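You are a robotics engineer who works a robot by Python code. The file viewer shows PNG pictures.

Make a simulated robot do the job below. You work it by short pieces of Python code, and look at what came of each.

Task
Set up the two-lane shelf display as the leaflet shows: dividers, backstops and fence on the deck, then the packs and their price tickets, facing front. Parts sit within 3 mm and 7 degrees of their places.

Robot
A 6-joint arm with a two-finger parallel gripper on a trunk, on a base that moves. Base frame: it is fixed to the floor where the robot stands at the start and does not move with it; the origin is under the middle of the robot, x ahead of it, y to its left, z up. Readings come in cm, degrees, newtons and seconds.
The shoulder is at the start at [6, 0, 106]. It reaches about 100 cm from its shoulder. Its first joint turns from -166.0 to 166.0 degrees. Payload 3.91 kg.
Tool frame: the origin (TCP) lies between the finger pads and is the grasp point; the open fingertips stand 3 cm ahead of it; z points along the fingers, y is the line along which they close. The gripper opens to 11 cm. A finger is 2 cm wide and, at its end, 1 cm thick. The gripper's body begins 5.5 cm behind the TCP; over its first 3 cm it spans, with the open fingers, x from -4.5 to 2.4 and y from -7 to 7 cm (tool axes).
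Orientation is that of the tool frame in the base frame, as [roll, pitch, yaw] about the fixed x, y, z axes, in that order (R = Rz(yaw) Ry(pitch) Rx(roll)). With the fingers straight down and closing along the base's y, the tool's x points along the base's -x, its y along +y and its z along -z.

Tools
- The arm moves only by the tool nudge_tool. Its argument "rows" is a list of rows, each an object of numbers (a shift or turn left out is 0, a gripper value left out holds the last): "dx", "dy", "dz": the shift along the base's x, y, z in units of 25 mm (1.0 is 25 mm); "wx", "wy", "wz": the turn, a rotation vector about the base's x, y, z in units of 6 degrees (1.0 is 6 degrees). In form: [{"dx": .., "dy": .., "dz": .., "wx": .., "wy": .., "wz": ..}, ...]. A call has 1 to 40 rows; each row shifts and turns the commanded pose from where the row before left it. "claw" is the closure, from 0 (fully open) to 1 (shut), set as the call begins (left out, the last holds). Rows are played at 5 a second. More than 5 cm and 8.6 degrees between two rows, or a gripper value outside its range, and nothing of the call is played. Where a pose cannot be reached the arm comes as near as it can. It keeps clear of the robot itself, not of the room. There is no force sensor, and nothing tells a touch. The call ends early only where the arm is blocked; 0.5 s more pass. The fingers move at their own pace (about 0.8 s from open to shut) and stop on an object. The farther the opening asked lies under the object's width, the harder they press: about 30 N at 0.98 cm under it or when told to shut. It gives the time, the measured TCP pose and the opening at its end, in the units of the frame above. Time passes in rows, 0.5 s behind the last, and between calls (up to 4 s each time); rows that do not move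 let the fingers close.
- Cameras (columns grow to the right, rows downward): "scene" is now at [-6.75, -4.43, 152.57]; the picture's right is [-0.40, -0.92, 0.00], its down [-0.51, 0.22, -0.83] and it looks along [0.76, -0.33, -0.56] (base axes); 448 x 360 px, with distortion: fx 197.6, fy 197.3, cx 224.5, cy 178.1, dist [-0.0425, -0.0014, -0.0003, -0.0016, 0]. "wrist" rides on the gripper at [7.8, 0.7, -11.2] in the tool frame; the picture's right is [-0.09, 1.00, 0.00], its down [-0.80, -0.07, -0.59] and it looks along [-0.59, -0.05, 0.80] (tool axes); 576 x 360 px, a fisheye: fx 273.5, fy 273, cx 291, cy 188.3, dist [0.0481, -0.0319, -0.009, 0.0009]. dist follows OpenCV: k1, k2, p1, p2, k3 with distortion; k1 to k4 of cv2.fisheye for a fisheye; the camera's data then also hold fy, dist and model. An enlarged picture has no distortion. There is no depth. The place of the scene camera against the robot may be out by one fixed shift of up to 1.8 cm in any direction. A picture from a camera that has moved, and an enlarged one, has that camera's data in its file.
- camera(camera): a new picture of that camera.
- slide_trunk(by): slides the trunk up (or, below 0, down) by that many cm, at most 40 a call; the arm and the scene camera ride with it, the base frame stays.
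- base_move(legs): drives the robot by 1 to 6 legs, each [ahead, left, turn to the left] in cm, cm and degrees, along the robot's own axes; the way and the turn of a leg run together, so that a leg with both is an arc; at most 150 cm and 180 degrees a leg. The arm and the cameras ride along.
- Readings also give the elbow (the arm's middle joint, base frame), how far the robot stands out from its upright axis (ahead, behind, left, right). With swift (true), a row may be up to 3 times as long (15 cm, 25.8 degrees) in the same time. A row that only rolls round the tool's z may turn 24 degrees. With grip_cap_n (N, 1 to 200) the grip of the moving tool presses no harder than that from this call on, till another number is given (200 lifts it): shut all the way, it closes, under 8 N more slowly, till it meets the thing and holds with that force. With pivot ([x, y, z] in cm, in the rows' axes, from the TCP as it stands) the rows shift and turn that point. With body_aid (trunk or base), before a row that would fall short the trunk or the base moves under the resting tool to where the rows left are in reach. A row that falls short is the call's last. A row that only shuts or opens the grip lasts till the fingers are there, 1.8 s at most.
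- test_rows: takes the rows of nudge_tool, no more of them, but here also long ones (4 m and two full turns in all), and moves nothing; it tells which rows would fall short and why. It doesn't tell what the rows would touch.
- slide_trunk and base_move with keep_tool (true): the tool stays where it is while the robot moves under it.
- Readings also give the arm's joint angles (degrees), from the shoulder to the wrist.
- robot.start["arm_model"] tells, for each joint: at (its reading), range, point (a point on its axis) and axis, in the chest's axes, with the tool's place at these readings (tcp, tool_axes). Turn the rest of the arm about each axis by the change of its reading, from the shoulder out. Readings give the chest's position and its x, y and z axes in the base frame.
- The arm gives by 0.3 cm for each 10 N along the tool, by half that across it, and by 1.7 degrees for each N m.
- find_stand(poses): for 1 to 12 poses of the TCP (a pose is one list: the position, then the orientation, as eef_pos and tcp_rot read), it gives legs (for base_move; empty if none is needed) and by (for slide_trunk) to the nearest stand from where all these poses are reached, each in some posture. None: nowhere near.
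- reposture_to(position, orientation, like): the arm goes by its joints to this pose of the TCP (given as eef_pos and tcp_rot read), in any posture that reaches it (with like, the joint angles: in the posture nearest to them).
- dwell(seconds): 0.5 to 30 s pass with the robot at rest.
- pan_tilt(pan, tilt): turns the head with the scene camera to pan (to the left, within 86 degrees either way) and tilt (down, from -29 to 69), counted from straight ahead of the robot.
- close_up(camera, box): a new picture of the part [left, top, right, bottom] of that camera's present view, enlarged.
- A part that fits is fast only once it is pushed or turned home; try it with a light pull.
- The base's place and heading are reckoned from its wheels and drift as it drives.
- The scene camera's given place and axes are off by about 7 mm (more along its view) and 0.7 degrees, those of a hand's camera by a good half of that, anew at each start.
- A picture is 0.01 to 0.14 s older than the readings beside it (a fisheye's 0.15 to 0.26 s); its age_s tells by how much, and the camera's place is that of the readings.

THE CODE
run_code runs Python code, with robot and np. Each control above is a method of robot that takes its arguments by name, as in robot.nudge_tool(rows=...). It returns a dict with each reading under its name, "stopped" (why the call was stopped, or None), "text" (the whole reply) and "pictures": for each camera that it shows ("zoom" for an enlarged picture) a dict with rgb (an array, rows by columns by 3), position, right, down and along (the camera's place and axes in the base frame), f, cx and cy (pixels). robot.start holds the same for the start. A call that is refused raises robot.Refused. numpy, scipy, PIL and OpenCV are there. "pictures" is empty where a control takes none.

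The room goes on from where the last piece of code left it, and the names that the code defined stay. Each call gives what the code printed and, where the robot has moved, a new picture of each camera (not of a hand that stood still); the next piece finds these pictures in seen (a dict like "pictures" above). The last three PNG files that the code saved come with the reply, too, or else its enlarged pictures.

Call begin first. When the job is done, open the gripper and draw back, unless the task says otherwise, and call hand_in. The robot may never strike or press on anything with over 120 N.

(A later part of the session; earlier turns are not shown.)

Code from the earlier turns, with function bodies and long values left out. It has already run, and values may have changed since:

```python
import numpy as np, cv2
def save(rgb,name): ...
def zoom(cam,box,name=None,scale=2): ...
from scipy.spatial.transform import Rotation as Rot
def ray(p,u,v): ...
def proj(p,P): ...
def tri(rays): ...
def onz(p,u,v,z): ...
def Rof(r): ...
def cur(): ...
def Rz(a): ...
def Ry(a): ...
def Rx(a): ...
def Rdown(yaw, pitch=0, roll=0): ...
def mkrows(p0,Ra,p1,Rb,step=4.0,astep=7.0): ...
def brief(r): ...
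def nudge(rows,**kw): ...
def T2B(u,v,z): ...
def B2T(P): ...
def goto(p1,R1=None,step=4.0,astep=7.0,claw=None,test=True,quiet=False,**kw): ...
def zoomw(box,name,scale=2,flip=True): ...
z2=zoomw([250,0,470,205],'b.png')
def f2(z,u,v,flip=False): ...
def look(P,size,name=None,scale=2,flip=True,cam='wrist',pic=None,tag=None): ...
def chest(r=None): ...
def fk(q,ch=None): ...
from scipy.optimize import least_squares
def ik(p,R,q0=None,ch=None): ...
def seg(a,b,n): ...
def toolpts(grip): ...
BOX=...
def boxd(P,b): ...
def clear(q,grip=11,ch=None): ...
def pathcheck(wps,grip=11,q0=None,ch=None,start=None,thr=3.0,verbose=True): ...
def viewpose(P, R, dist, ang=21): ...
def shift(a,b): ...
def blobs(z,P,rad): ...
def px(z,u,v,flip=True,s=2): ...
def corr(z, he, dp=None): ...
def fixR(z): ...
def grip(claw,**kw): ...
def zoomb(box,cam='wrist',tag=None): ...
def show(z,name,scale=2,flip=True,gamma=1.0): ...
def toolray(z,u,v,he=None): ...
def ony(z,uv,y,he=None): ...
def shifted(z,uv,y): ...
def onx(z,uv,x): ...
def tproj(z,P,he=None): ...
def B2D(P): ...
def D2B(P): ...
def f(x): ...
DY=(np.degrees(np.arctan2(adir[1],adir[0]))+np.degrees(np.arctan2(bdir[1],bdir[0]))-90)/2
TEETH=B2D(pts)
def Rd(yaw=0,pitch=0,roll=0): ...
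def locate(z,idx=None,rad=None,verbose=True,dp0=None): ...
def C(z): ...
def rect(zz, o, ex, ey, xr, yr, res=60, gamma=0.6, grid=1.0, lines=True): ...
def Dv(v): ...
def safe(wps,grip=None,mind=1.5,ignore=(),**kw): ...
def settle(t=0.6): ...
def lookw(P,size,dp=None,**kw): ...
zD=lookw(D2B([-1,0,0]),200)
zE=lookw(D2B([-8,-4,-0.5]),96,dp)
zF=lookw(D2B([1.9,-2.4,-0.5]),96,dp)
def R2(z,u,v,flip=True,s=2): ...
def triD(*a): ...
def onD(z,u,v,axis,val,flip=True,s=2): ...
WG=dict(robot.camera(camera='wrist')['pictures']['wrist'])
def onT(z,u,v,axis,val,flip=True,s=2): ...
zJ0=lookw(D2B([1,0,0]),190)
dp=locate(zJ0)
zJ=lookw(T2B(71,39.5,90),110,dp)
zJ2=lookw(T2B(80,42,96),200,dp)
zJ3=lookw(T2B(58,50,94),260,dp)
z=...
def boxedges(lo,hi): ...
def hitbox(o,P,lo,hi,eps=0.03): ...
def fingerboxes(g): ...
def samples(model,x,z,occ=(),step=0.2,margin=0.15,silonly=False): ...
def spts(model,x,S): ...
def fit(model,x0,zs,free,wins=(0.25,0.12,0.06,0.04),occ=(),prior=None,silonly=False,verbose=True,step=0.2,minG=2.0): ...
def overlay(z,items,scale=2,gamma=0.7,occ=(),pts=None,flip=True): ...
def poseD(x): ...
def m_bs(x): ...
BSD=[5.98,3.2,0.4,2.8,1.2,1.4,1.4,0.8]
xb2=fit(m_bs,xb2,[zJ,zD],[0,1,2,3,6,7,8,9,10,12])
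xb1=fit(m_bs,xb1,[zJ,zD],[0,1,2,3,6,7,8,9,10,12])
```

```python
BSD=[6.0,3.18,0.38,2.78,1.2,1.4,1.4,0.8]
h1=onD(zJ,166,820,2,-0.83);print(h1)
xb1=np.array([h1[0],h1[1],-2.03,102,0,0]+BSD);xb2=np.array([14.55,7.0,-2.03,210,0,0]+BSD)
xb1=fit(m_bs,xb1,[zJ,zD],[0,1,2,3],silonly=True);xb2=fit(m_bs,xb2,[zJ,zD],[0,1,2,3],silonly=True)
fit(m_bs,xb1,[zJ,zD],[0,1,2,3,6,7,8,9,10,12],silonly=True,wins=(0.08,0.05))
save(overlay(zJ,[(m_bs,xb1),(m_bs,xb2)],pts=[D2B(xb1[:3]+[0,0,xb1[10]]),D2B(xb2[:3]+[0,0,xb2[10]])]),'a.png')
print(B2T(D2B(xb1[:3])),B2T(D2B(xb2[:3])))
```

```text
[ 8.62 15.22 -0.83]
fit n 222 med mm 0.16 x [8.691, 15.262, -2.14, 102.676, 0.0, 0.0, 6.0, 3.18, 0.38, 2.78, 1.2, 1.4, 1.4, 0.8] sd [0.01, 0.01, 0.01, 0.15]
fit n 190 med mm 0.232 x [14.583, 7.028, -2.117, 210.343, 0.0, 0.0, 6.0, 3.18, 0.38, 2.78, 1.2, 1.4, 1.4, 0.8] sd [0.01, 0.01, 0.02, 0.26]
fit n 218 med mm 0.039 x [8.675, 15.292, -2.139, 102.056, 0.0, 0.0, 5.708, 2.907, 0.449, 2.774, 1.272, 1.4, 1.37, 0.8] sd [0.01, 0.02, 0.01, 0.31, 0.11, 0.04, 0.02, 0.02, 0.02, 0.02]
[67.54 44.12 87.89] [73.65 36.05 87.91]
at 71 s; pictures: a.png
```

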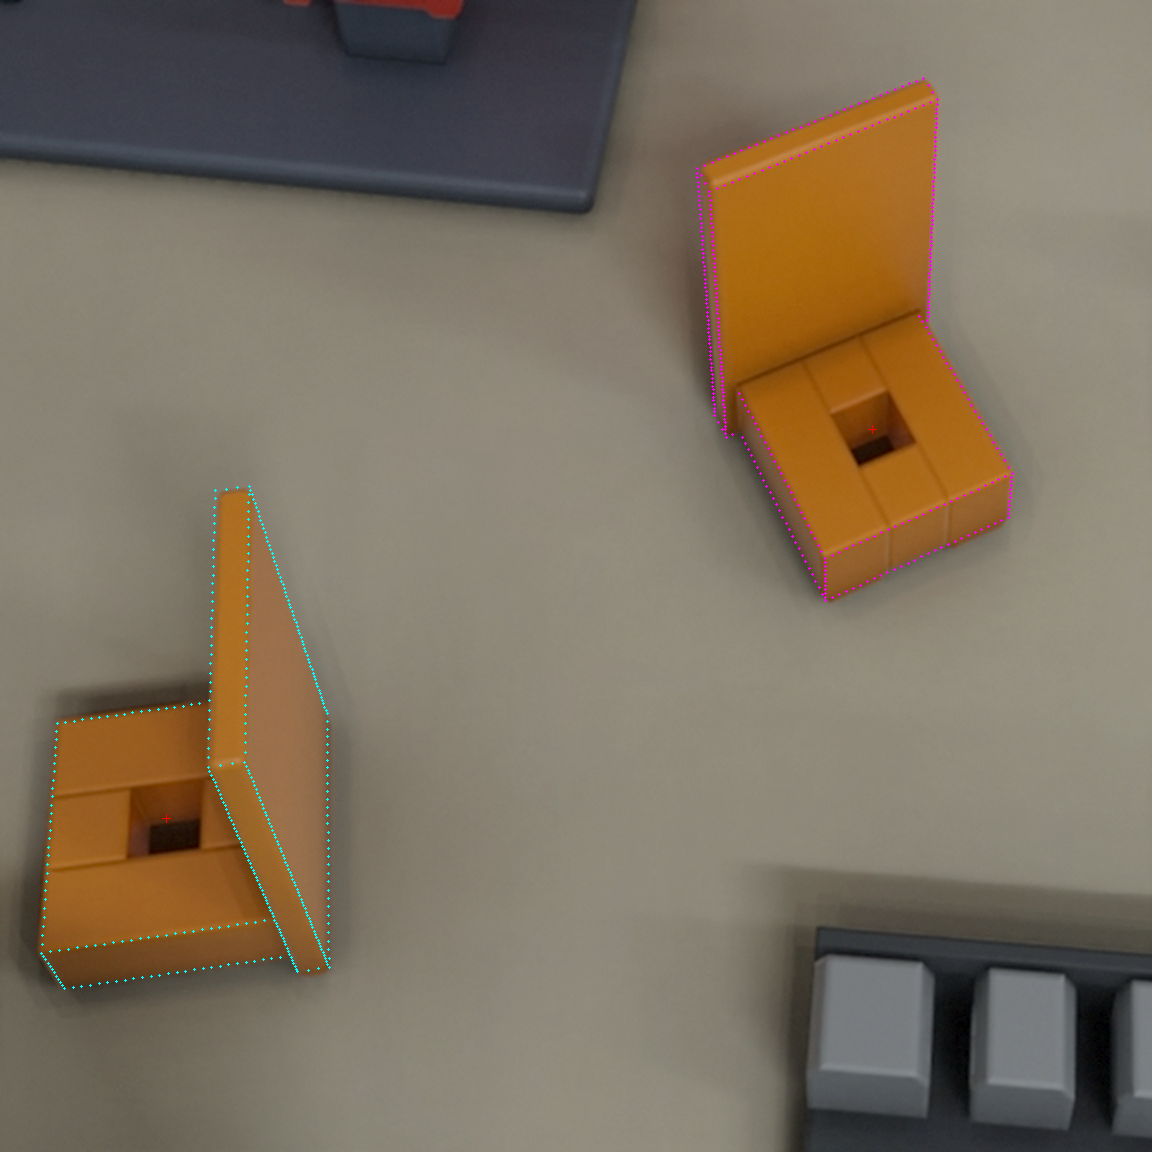

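```python
BOX.update({'table':([45.5,-12,80],[100,72,88.1]),'g1':([57.2,39.2,88],[61.2,45.2,98.2]),'g2':([58.9,55.6,88],[63.3,61.9,98.2]),'p1':([50.4,51.1,88],[55,54.7,96.7]),
 'red':([78,34.6,88],[80.6,52.9,99.7]),'prongR':([79.3,34.4,88],[80.8,35.3,101.5]),'prongL':([79.3,52,88],[80.8,53.2,101.5]),'cards':([66,53,88],[95,71,97]),'p2':([89,42,88],[95.5,47.5,96.7]),
 'divs':([75,14.5,88],[87,30.5,94]),'deck':([49.8,21.3,88],[67.2,36,90.2])})
def cl(w): return float(np.clip(1-w/11.0,0,1))
def rel(d=(0,0,0),w=(0,0,0),step=4.0,astep=7.0,pad=0,**kw):
    d=np.array(d,float);w=np.array(w,float)
    n=max(1,int(np.ceil(max(np.linalg.norm(d)/step,np.linalg.norm(w)/astep))))
    rows=[dict(dx=float(d[0]/n/2.5),dy=float(d[1]/n/2.5),dz=float(d[2]/n/2.5),wx=float(w[0]/n/6),wy=float(w[1]/n/6),wz=float(w[2]/n/6)) for i in range(n)]+[dict(dz=0.0)]*pad
    for i in range(0,len(rows),40):
        r=nudge(rows[i:i+40],**kw)
        if r['stopped']: break
    return r
def relto(p0,Ra,p1,Rb,**kw):
    d=np.array(p1)-p0;w=Rot.from_matrix(Rb@Ra.T).as_rotvec(degrees=True);print('  move D',d@Rz(DY),'turn D',w@Rz(DY));return rel(d,w,**kw)
def bspt(x,P): R,t=poseD(x);return R@np.array(P,float)+t
Gp=bspt(xb1,[-1.59,0,6.0+0.6]);GR=Rd(xb1[3]-90)
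pathcheck([(Gp+[0,0,6],GR),(Gp,GR)],grip=2.5,thr=4)
r=grip(cl(2.6))
r=safe([(Gp+[0,0,4.5],GR)]);settle()
z0=lookw(D2B([3,0,0]),200);dp=locate(z0);z=lookw(bspt(xb1,[-0.5,0,3]),96,dp)
x=fit(m_bs,xb1,[z],[0,1,3],silonly=True)
save(overlay(z,[(m_bs,x)]),'a.png');print(B2D(C(z)['tcp']),B2D(Gp))
```

```text
q end [23.34 46.98  0.   76.5  -0.03 56.51 10.58] {'shelf': (1.2, 'L5'), 'table': (3.4, 'T[-1.0, 2.2, 3.0]'), 'g1': (3.4, 'T[2.6, 4.3, -5.5]')}
q end [23.33 43.26  0.   74.67 -0.03 62.06 10.59] {'shelf': (1.2, 'L5')}
Traceback (most recent call last):
  File "code35", line 20, in <module>
    r=safe([(Gp+[0,0,4.5],GR)]);settle()
  File "code25", line 21, in safe
    assert ok and min(v[0] for k,v in worst.items() if k not in ignore)>mind,'too near'
           ^^^^^^^^^^^^^^^^^^^^^^^^^^^^^^^^^^^^^^^^^^^^^^^^^^^^^^^^^^^^^^^^^
AssertionError: too near
at 73 s; pictures: scene, wrist
```

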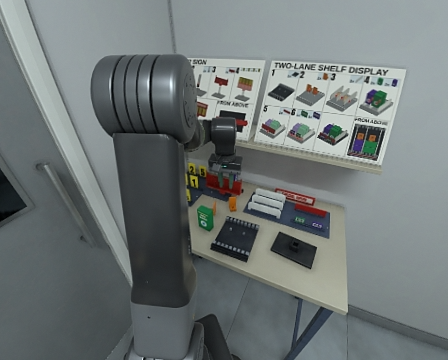

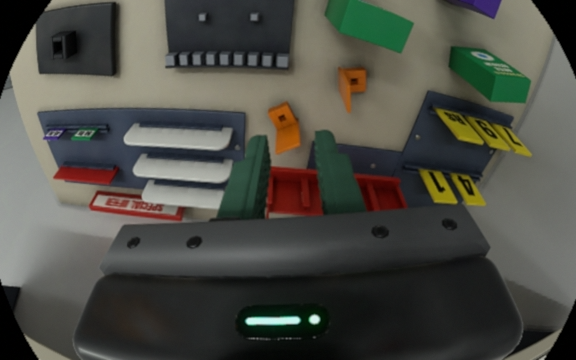

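```python
GR=Rd(xb1[3]-90,8);tip=bspt(xb1,[-1.59,0,6.0-2.3]);Gp=tip-3*GR[:,2]
pathcheck([(Gp+[0,0,6],GR),(Gp,GR)],grip=2.6,thr=4)
r=safe([(Gp+[0,0,4.0],GR)]);settle()
z0=lookw(D2B([3,0,0]),200);dp=locate(z0);z=lookw(bspt(xb1,[-0.5,0,3]),96,dp)
x=fit(m_bs,xb1,[z],[0,1,3],silonly=True)
save(overlay(z,[(m_bs,x)]),'a.png');print(B2D(C(z)['tcp']),B2D(Gp))
```

```text
q end [22.67 43.95  0.   83.34 -2.24 44.86 12.71] {'table': (3.3, 'T[1.0, -2.3, 3.0]'), 'g1': (2.3, 'T[2.6, 4.3, -5.5]')}
q end [22.67 40.37  0.   81.73 -2.06 50.06 12.45] {}
t 74.4 pos [76.72, -21.94, 98.52] rot [-179.8, 8.2, 146.4] grip 2.6 J [22.8, 40.0, 0.0, 82.2, -2.3, 49.7, 12.2] stopped None
locate n 10 med res mm 0.1219067168651477 dp [-0.13  0.02  0.07] [-0.   -0.02  0.19]
fit n 107 med mm 0.116 x [8.676, 15.221, -2.14, 102.082, 0.0, 0.0, 6.0, 3.18, 0.38, 2.78, 1.2, 1.4, 1.4, 0.8] sd [0.01, 0.01, 0.25]
[ 8.64 13.5   8.61] [ 8.63 13.62  4.53]
at 75 s; pictures: scene, wrist, a.png
```

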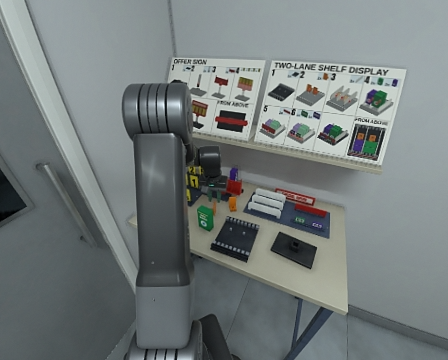

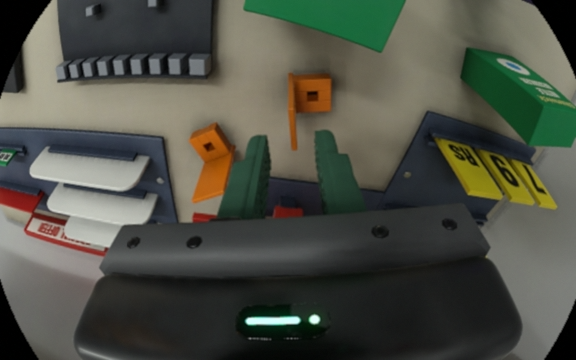

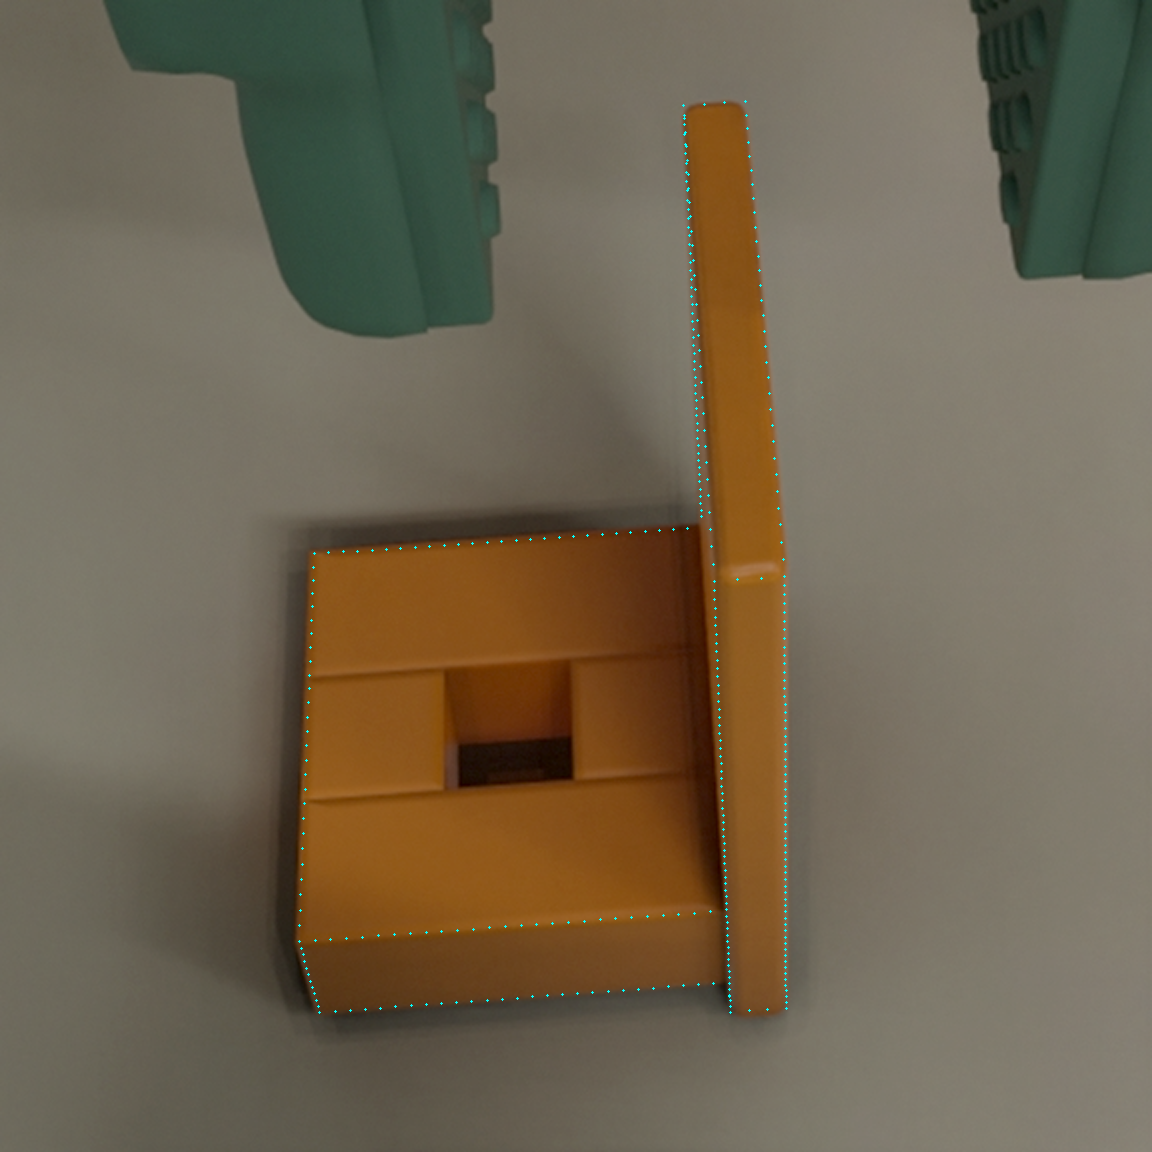

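```python
GR=Rd(x[3]-90,8);Gp=bspt(x,[-1.59,0,6.0-2.3])-3*GR[:,2]
r=relto(C(z)['tcp'],C(z)['R'],Gp,GR,step=1.5);settle()
z=lookw(bspt(x,[-0.5,0,3]),96);x=fit(m_bs,x,[z],[0,1,2,3],silonly=True,prior=[(2,-2.14,0.1)])
def inhand(z,x,pose=poseD):
    R,t=pose(x);zz=C(z);return zz['R'].T@R,zz['R'].T@(t-zz['tcp'])
Rh,th=inhand(z,x);print('plate centre in tool',Rh@[-1.59,0,3.7]+th,'normal',Rh[:,0])
save(overlay(z,[(m_bs,x)]),'a.png')
```

```text
move D [-0.04  0.08 -4.08] turn D [-0.02  0.41 -1.01]
fit n 93 med mm 0.036 x [8.75, 15.116, -2.124, 101.965, 0.0, 0.0, 6.0, 3.18, 0.38, 2.78, 1.2, 1.4, 1.4, 0.8] sd [0.02, 0.01, 0.04, 0.19]
plate centre in tool [-0.02 -0.01  2.87] normal [ 0.  1. -0.]
at 77 s; pictures: scene, wrist, a.png
```

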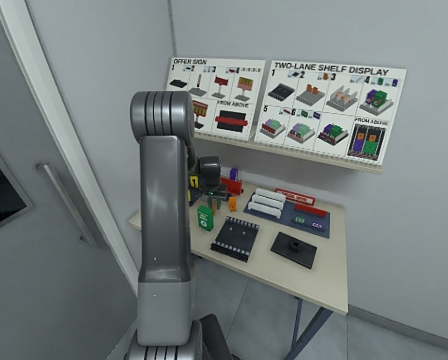

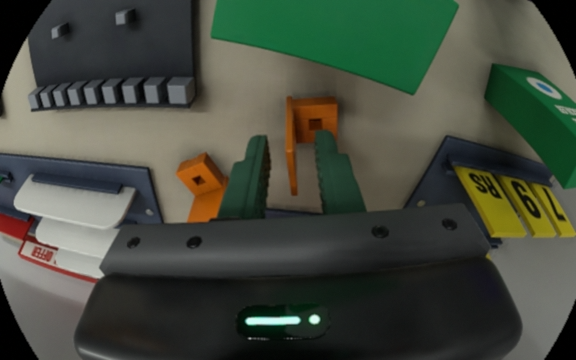

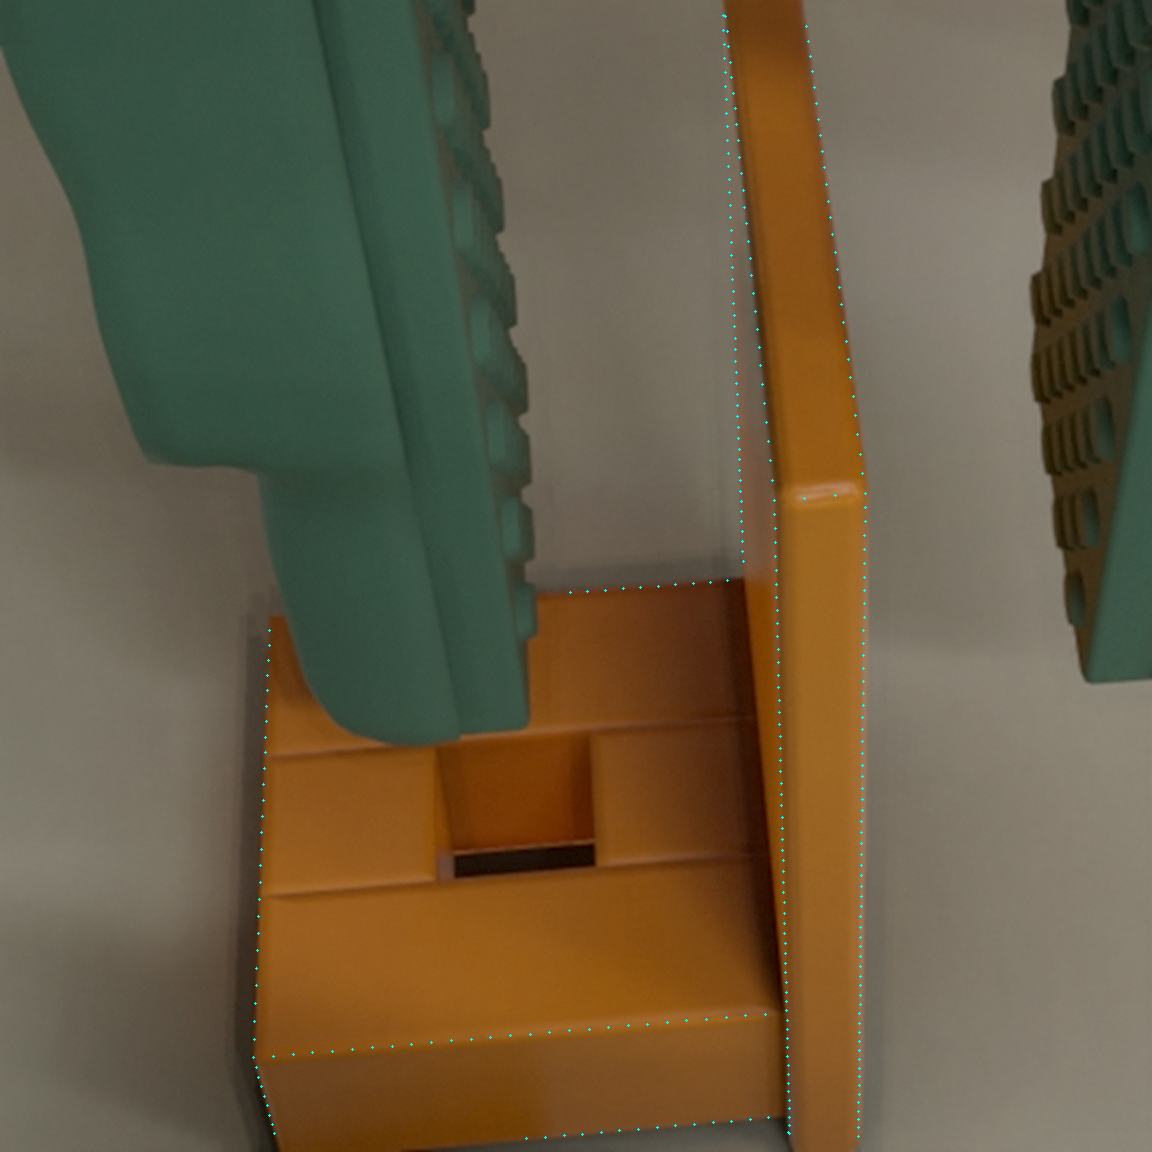

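```python
r=grip(cl(1.2));r=grip(1.0);print(r['grip_width'])
r=rel([0,0,2.0],step=1.0);r=rel([0,0,4.5],step=2);settle();brief(r)
def heldmodel(boxes,Rh0,z,skip=None):
    zz=C(z)
    def m(x): return zz['R']@Rot.from_rotvec(x[3:6],degrees=True).as_matrix()@Rh0,zz['tcp']+zz['R']@x[:3],boxes,skip
    return m
def fitheld(boxes,Rh,th,z,name=None,sig=(0.2,0.1,0.2,1,2,1),skip=None,**kw):
    m=heldmodel(boxes,Rh,z,skip);x0=np.r_[th,0,0,0]
    x=fit(m,x0,[z],range(6),prior=[(i,x0[i],sig[i]) for i in range(6)],**kw)
    if name: save(overlay(z,[(m,x)]),name)
    return Rot.from_rotvec(x[3:6],degrees=True).as_matrix()@Rh,x[:3].copy()
BSB=m_bs(xb1)[2]
z=zoomb([250,95,370,215]);print(th)
Rh1,th1=fitheld(BSB,Rh,th,z,'a.png',silonly=True)
```

```text
0.3
t 81.2 pos [76.7, -21.65, 100.94] rot [-179.8, 7.9, 145.2] grip 0.3 J [22.6, 38.1, 0.0, 80.7, -2.2, 53.5, 13.3] stopped None
[0.5  1.59 6.53]
fit n 75 med mm 0.03 x [0.493, 1.594, 6.585, 0.031, -0.423, 0.139] sd [0.04, 0.01, 0.06, 0.25, 2.01, 0.37]
at 82 s; pictures: scene, wrist, a.png
```

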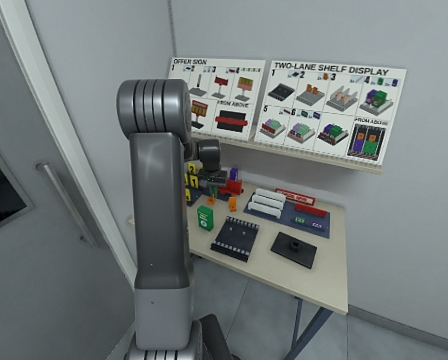

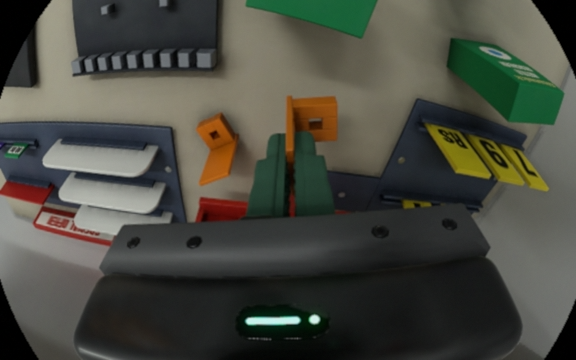

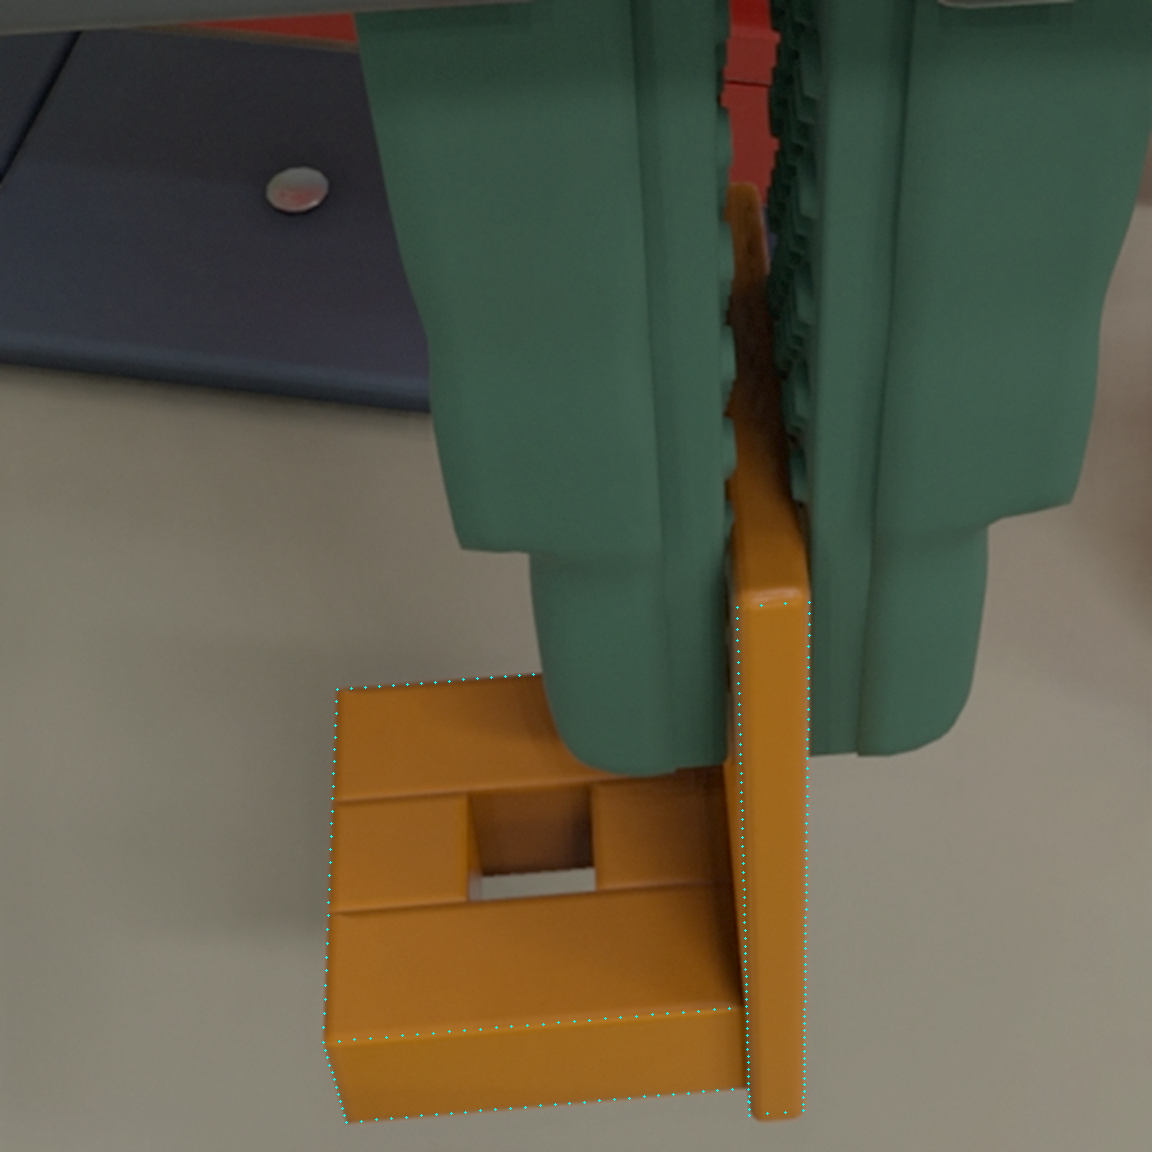

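```python
def toolfor(xD,Rh,th):
    R,t=poseD(xD);Rt=R@Rh.T;return t-Rt@th,Rt
def partD(z,Rh,th):
    zz=C(z);R=Rz(-DY)@zz['R']@Rh;e=Rot.from_matrix(R).as_euler('xyz',degrees=True)
    return np.r_[B2D(zz['tcp']+zz['R']@th),e[2],e[1],e[0]]
ZD=-1.36
PEGR=np.array([1.925,-2.41]);PEGL=np.array([1.925,3.185])
tg=np.r_[PEGR,0.8,0,0,0];p1,R1=toolfor(tg,Rh1,th1);p,R=cur()
mid=(D2B([5,2,13]),Rd(-30,8))
r=safe([(p+[0,0,2],R),mid,(p1+[0,0,4],R1),(p1,R1)],step=3);settle()
z0=lookw(D2B([0,0,0]),260);dp=locate(z0);print(partD(z0,Rh1,th1))
z=lookw(D2B([1.9,-2.4,1]),110,dp);save(overlay(z,[(heldmodel(BSB,Rh1,z),np.r_[th1,0,0,0])],pts=D2B(TEETH)),'a.png');save(overlay(z0,[],pts=D2B(TEETH)),'b.png')
```

```text
q end [ 34.77  33.96   0.    97.39  -9.63  50.69 108.02] {}
t 82.4 pos [76.61, -21.68, 103.02] rot [-179.8, 7.8, 145.4] grip 0.3 J [22.7, 36.6, 0.0, 79.4, -2.1, 56.4, 13.1] stopped None
t 84.0 pos [65.95, -27.17, 103.03] rot [-179.7, 8.1, 103.2] grip 0.3 J [31.8, 31.1, 0.0, 89.7, -7.4, 53.6, 49.2] stopped None
t 86.2 pos [59.77, -26.51, 101.59] rot [179.9, 7.7, 44.1] grip 0.3 J [34.7, 29.8, 0.0, 95.2, -9.1, 56.7, 106.5] stopped None
t 87.0 pos [59.62, -26.67, 97.38] rot [-180.0, 7.8, 43.5] grip 0.3 J [34.9, 34.0, 0.0, 97.5, -9.8, 50.4, 108.1] stopped None
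locate n 14 med res mm 0.036028088949688036 dp [ 0.18 -0.08 -0.03] [-0.    0.06  0.04]
[ 2.07 -2.43  0.69 -0.02 -0.05 -0.09]
at 88 s; pictures: scene, wrist, a.png, b.png
```

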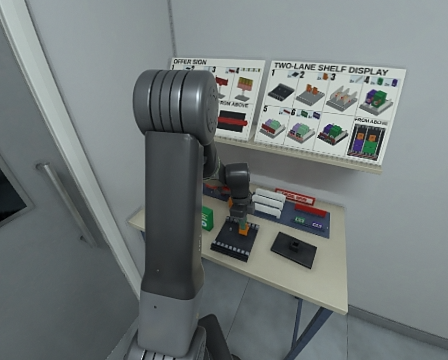

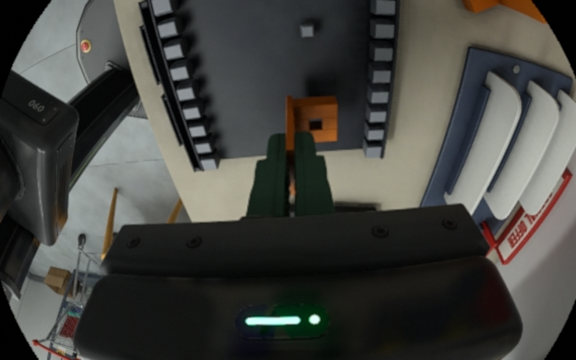

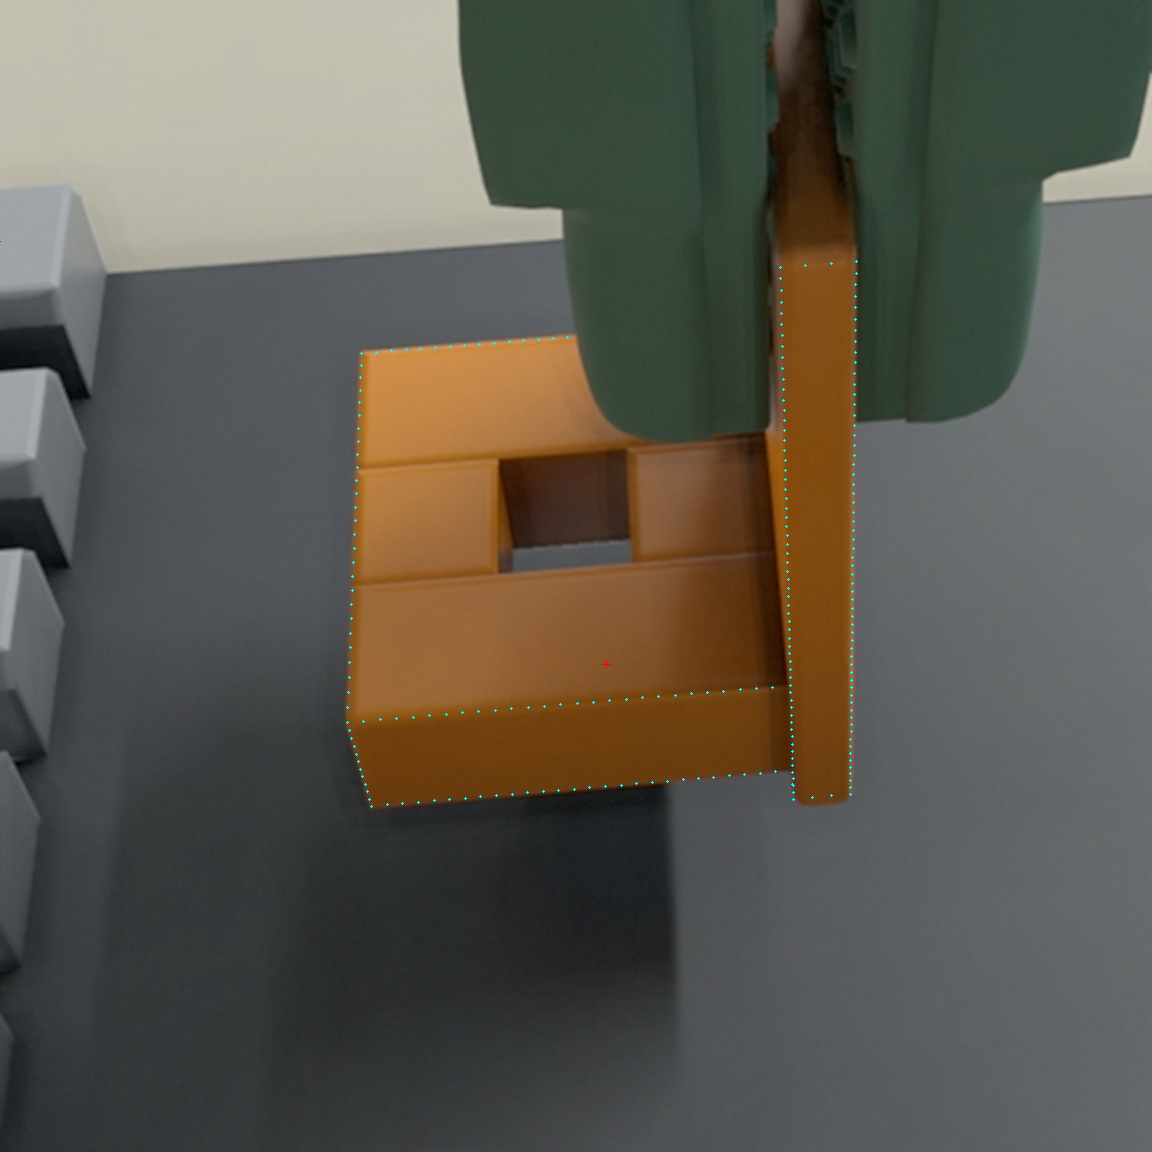

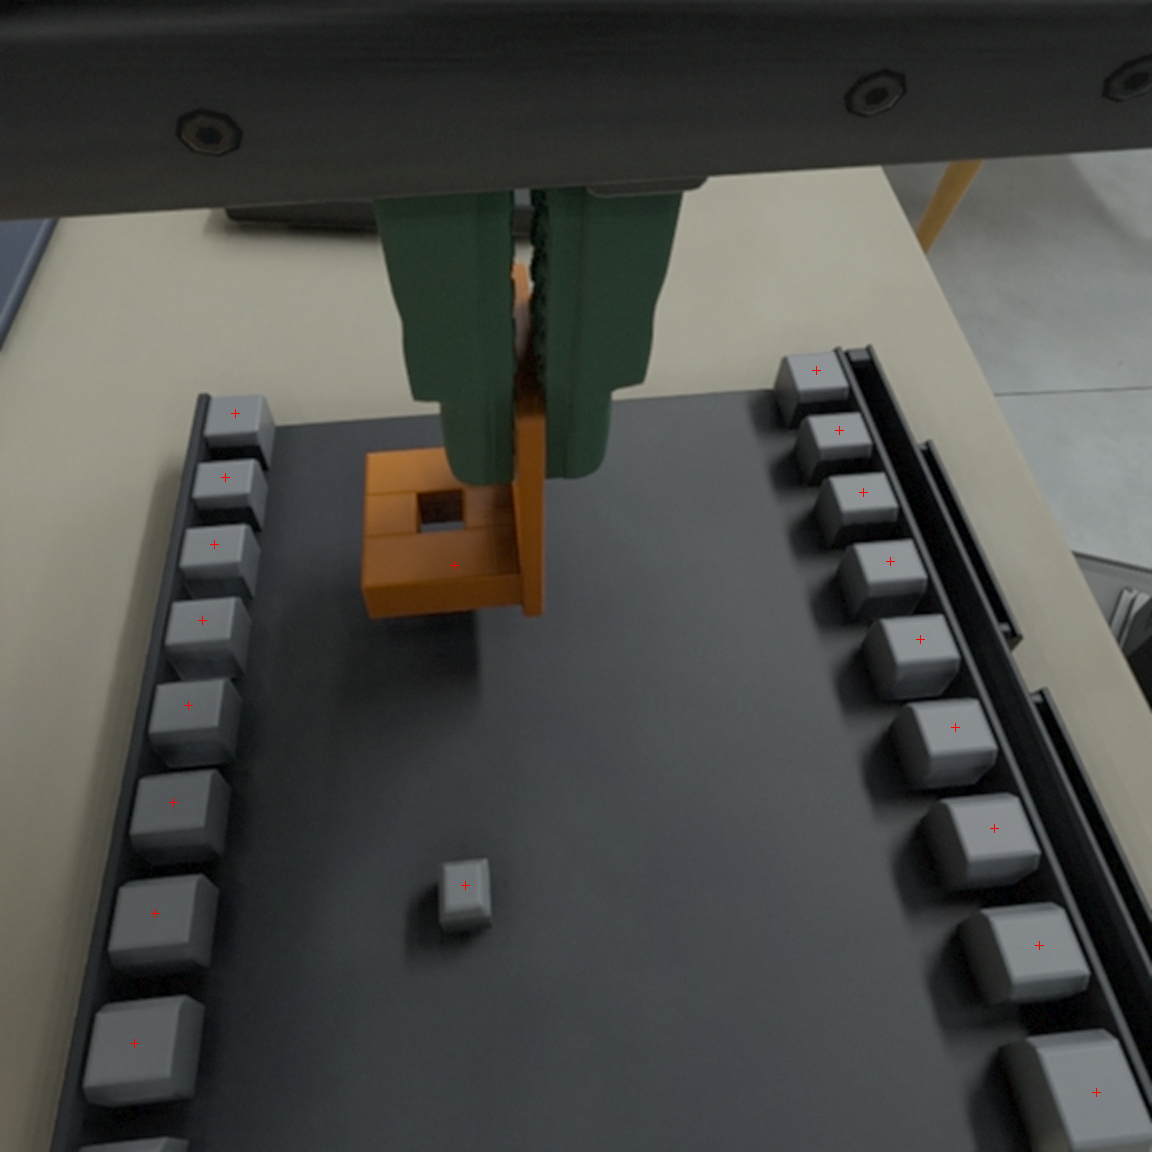

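```python
def meas(Rh,th,size=260,ctr=(0,0,0),idx=None):
    settle(0.5);z0=lookw(D2B(ctr),size);locate(z0,idx=idx);x=partD(z0,Rh,th);print('  part at',x);return z0,x
def servo(z0,tg,Rh,th,step=0.5,**kw):
    p1,R1=toolfor(tg,Rh,th);return relto(C(z0)['tcp'],C(z0)['R'],p1,R1,step=step,**kw)
servo(z0,np.r_[PEGR,0.0,0,0,0],Rh1,th1);z0,x=meas(Rh1,th1)
if np.linalg.norm(x[:2]-PEGR)>0.04:
    servo(z0,np.r_[PEGR,0.0,0,0,0],Rh1,th1);z0,x=meas(Rh1,th1)
if np.linalg.norm(x[:2]-PEGR)<0.07:
    servo(z0,np.r_[PEGR,-0.75,0,0,0],Rh1,th1,step=0.2);z0,x=meas(Rh1,th1)
z=zoomb([250,80,370,200]);z['dp']=z0['dp'];a,b=fitheld(BSB,Rh1,th1,z,'a.png',silonly=True)
```

```text
move D [-0.14  0.01 -0.69] turn D [0.09 0.05 0.02]
locate n 14 med res mm 0.040322093807810204 dp [ 0.08 -0.11  0.03] [0.05 0.07 0.03]
  part at [ 1.88 -2.4   0.01  0.03 -0.04 -0.15]
  move D [ 0.05 -0.02 -0.01] turn D [ 0.15  0.04 -0.03]
locate n 14 med res mm 0.043621439739192074 dp [ 0.12 -0.02  0.06] [-0.    0.04 -0.01]
  part at [ 1.93 -2.39 -0.02  0.02  0.2   0.41]
  move D [-0.03  0.03 -0.74] turn D [-0.41 -0.2  -0.02]
locate n 11 med res mm 0.026710173441711126 dp [ 0.07  0.06 -0.03] [ 0.01  0.03 -0.04]
  part at [ 1.94 -2.41 -0.68  0.04  0.11 -0.06]
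fit n 76 med mm 0.04 x [0.495, 1.601, 6.576, 0.005, -1.342, 0.384] sd [0.04, 0.01, 0.07, 0.4, 3.18, 0.41]
at 92 s; pictures: scene, wrist, a.png
```

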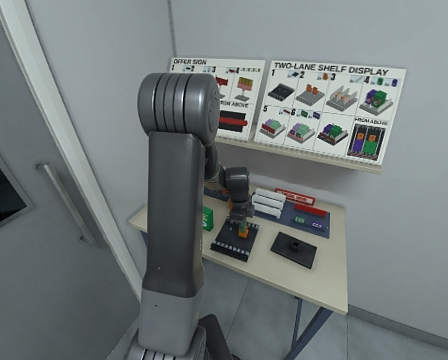

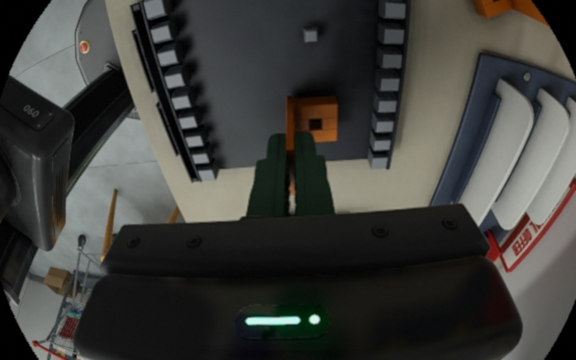

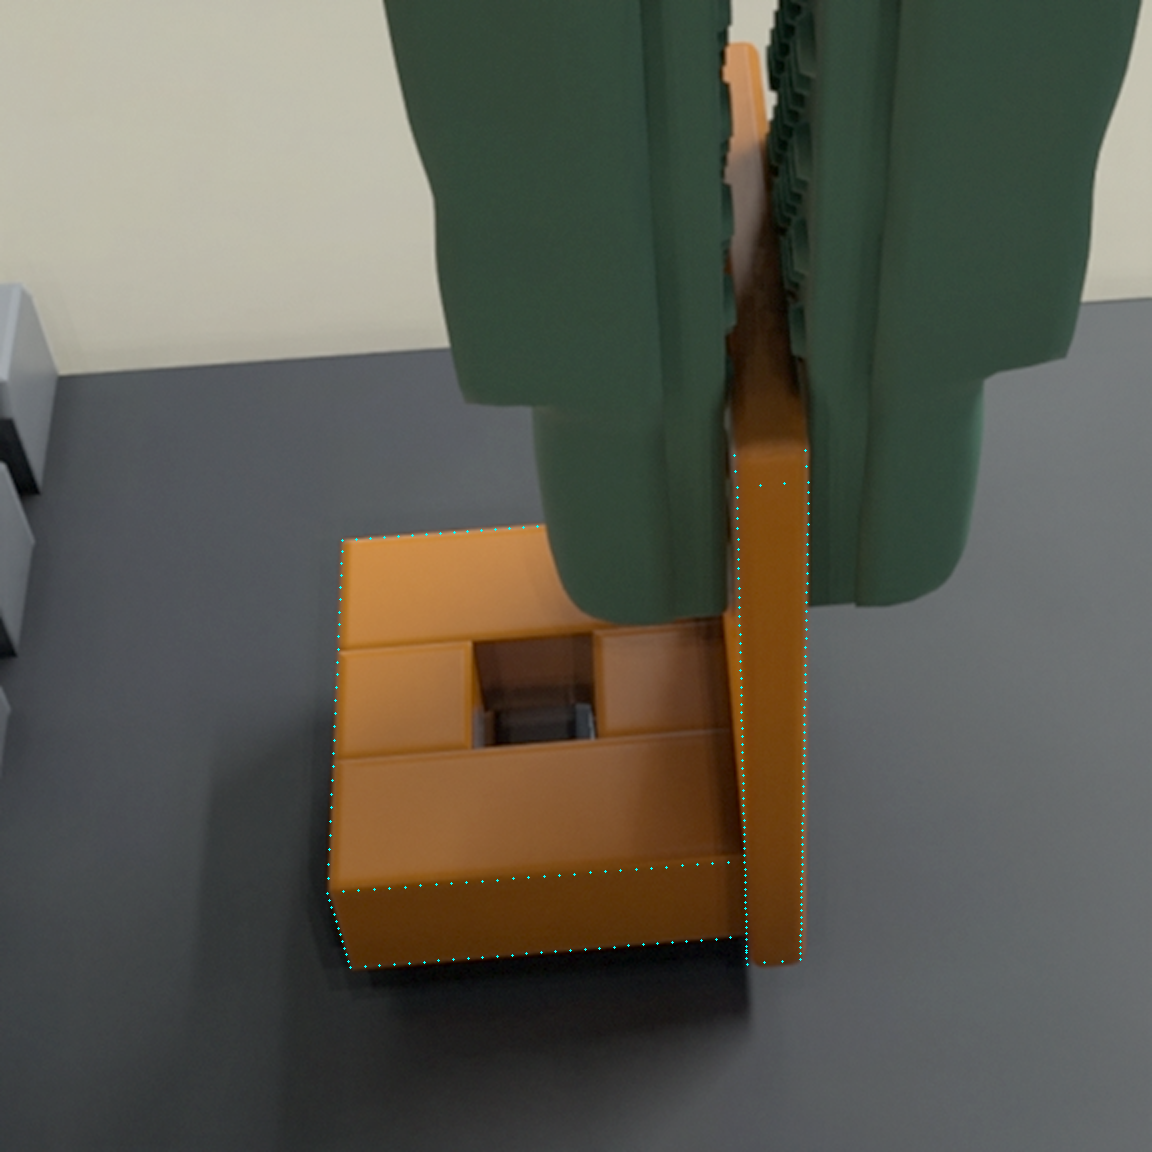

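```python
for dz in (-0.5,-0.2,-0.2,-0.2):
    r=rel([0,0,dz],step=0.2);print(dz,r['eef_pos']);z0,x=meas(Rh1,th1)
z=zoomb([250,80,370,200]);z['dp']=z0['dp'];a,b=fitheld(BSB,Rh1,th1,z,'a.png',silonly=True)
```

```text
-0.5 [59.55, -26.52, 95.35]
locate n 10 med res mm 0.020169115262567185 dp [ 0.12  0.04 -0.03] [ 0.01  0.04 -0.01]
  part at [ 1.97 -2.42 -1.23  0.04  0.03 -0.16]
-0.2 [59.53, -26.52, 95.49]
locate n 10 med res mm 0.02914783652021756 dp [ 0.11  0.04 -0.03] [-0.    0.02 -0.04]
  part at [ 1.97 -2.42 -1.23  0.01 -0.07 -0.18]
-0.2 [59.53, -26.51, 95.49]
locate n 9 med res mm 0.01996115269642325 dp [ 0.12  0.03 -0.03] [ 0.02  0.02 -0.02]
  part at [ 1.97 -2.41 -1.23  0.04 -0.1  -0.19]
-0.2 [59.52, -26.51, 95.49]
locate n 10 med res mm 0.02101427069150655 dp [ 0.11  0.04 -0.03] [ 0.01  0.03 -0.02]
  part at [ 1.97 -2.42 -1.23  0.04 -0.12 -0.16]
fit n 76 med mm 0.055 x [0.492, 1.602, 6.563, 0.027, -1.586, 0.378] sd [0.04, 0.01, 0.07, 0.4, 3.28, 0.4]
at 96 s; pictures: scene, wrist, a.png
```

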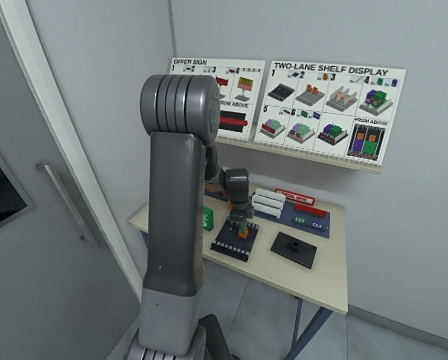

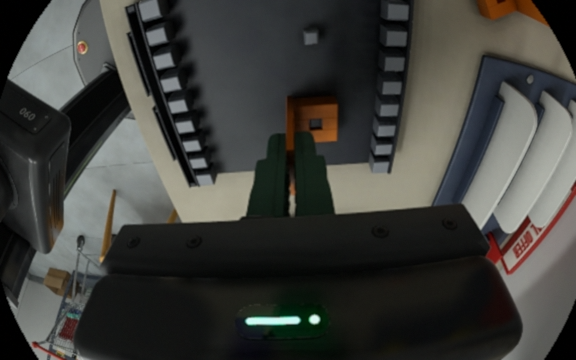

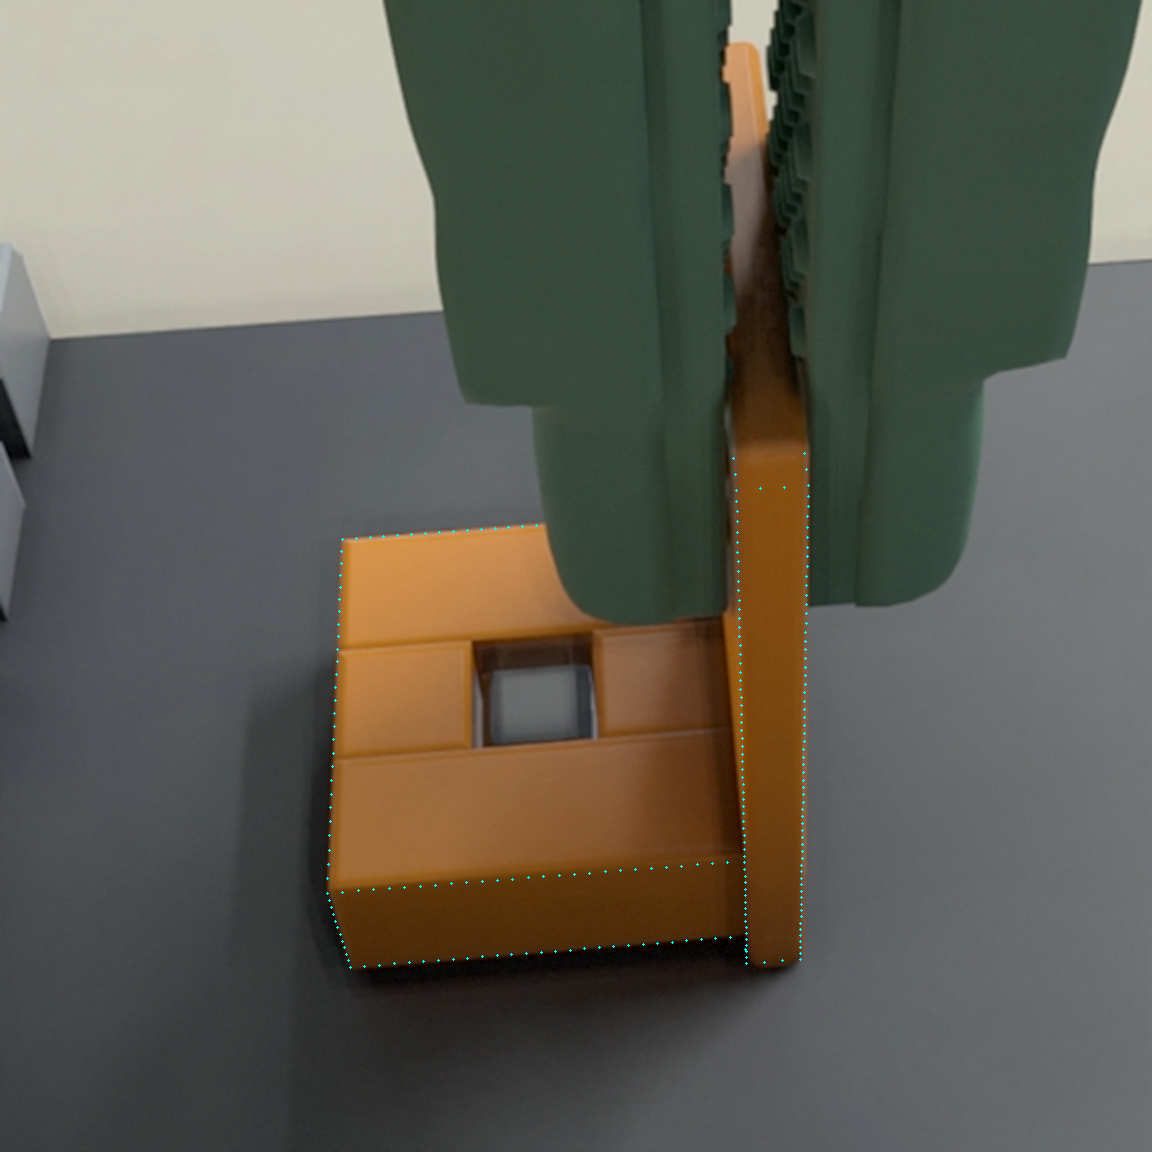

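```python
# peg base corner, tooth base corners in the oblique view
o,d=R2(zF,402,485,True,1.5);o=B2D(o);d=d@Rz(DY)
o2,d2=R2(zF,398,392,True,1.5)
for hw in (0.33,0.36,0.4): print(hw,onD(zF,402,485,0,1.925-hw,True,1.5),onD(zF,402,485,1,-2.41-hw,True,1.5))
print('teeth base',onD(zF,472,307,0,6.18,True,1.5),onD(zF,557,346,0,6.18,True,1.5),onD(zF,185,173,0,6.18,True,1.5))
print('front tooth base',onD(zE,959,724,0,-6.18))
print('plate corner bottom',onD(zE,706,968,0,-9.1))
zs1=look(D2B([1.9,-2.4,0]),40,'a.png',cam='scene')
```

```text
0.33 [ 1.59 -2.75 -1.36] [ 1.61 -2.74 -1.38]
0.36 [ 1.57 -2.77 -1.34] [ 1.57 -2.77 -1.34]
0.4 [ 1.52 -2.8  -1.3 ] [ 1.52 -2.81 -1.29]
teeth base [ 6.18 -0.55 -1.32] [ 6.18 -2.15 -1.32] [ 6.18  5.79 -1.31]
front tooth base [-6.18 -7.15 -1.37]
plate corner bottom [-9.1  -7.06 -1.98]
at 96 s; pictures: a.png
```

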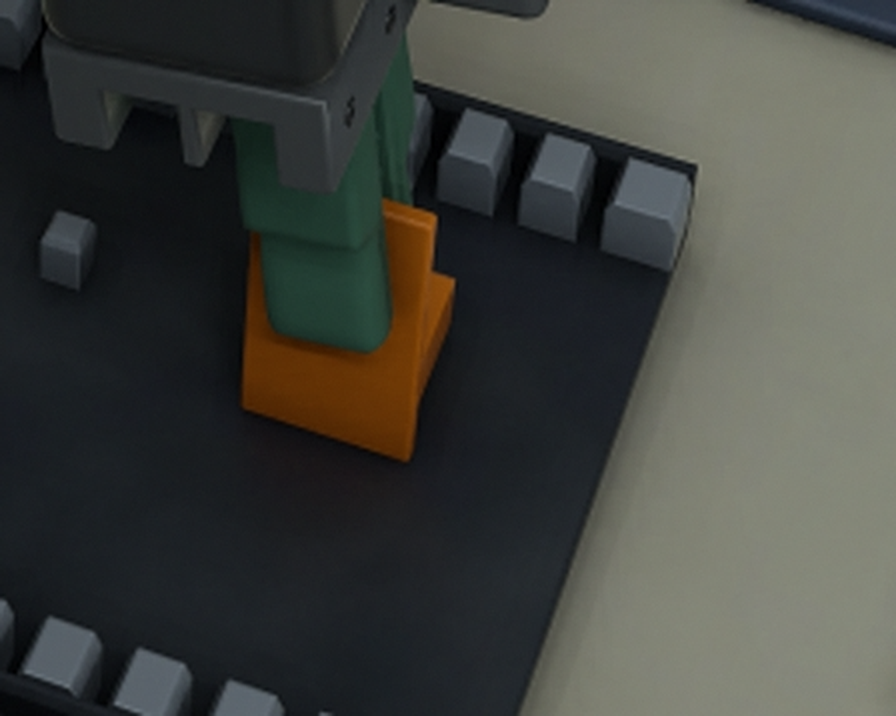

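```python
r=rel([0,0,0.3],step=0.15);print(r['eef_pos']);z0,x=meas(Rh1,th1)
r=rel([0,0,0.3],step=0.15);print(r['eef_pos']);z0,x=meas(Rh1,th1)
```

```text
[59.53, -26.51, 95.49]
locate n 10 med res mm 0.03127193362313801 dp [ 0.11  0.04 -0.04] [ 0.01  0.02 -0.02]
  part at [ 1.97 -2.42 -1.23  0.04 -0.07 -0.13]
[59.53, -26.52, 95.49]
locate n 9 med res mm 0.023179019004843936 dp [ 0.12  0.04 -0.03] [ 0.01  0.03 -0.01]
  part at [ 1.97 -2.41 -1.23  0.03 -0.02 -0.17]
at 98 s; pictures: scene, wrist, 253_zoom.png, 257_zoom.png
```

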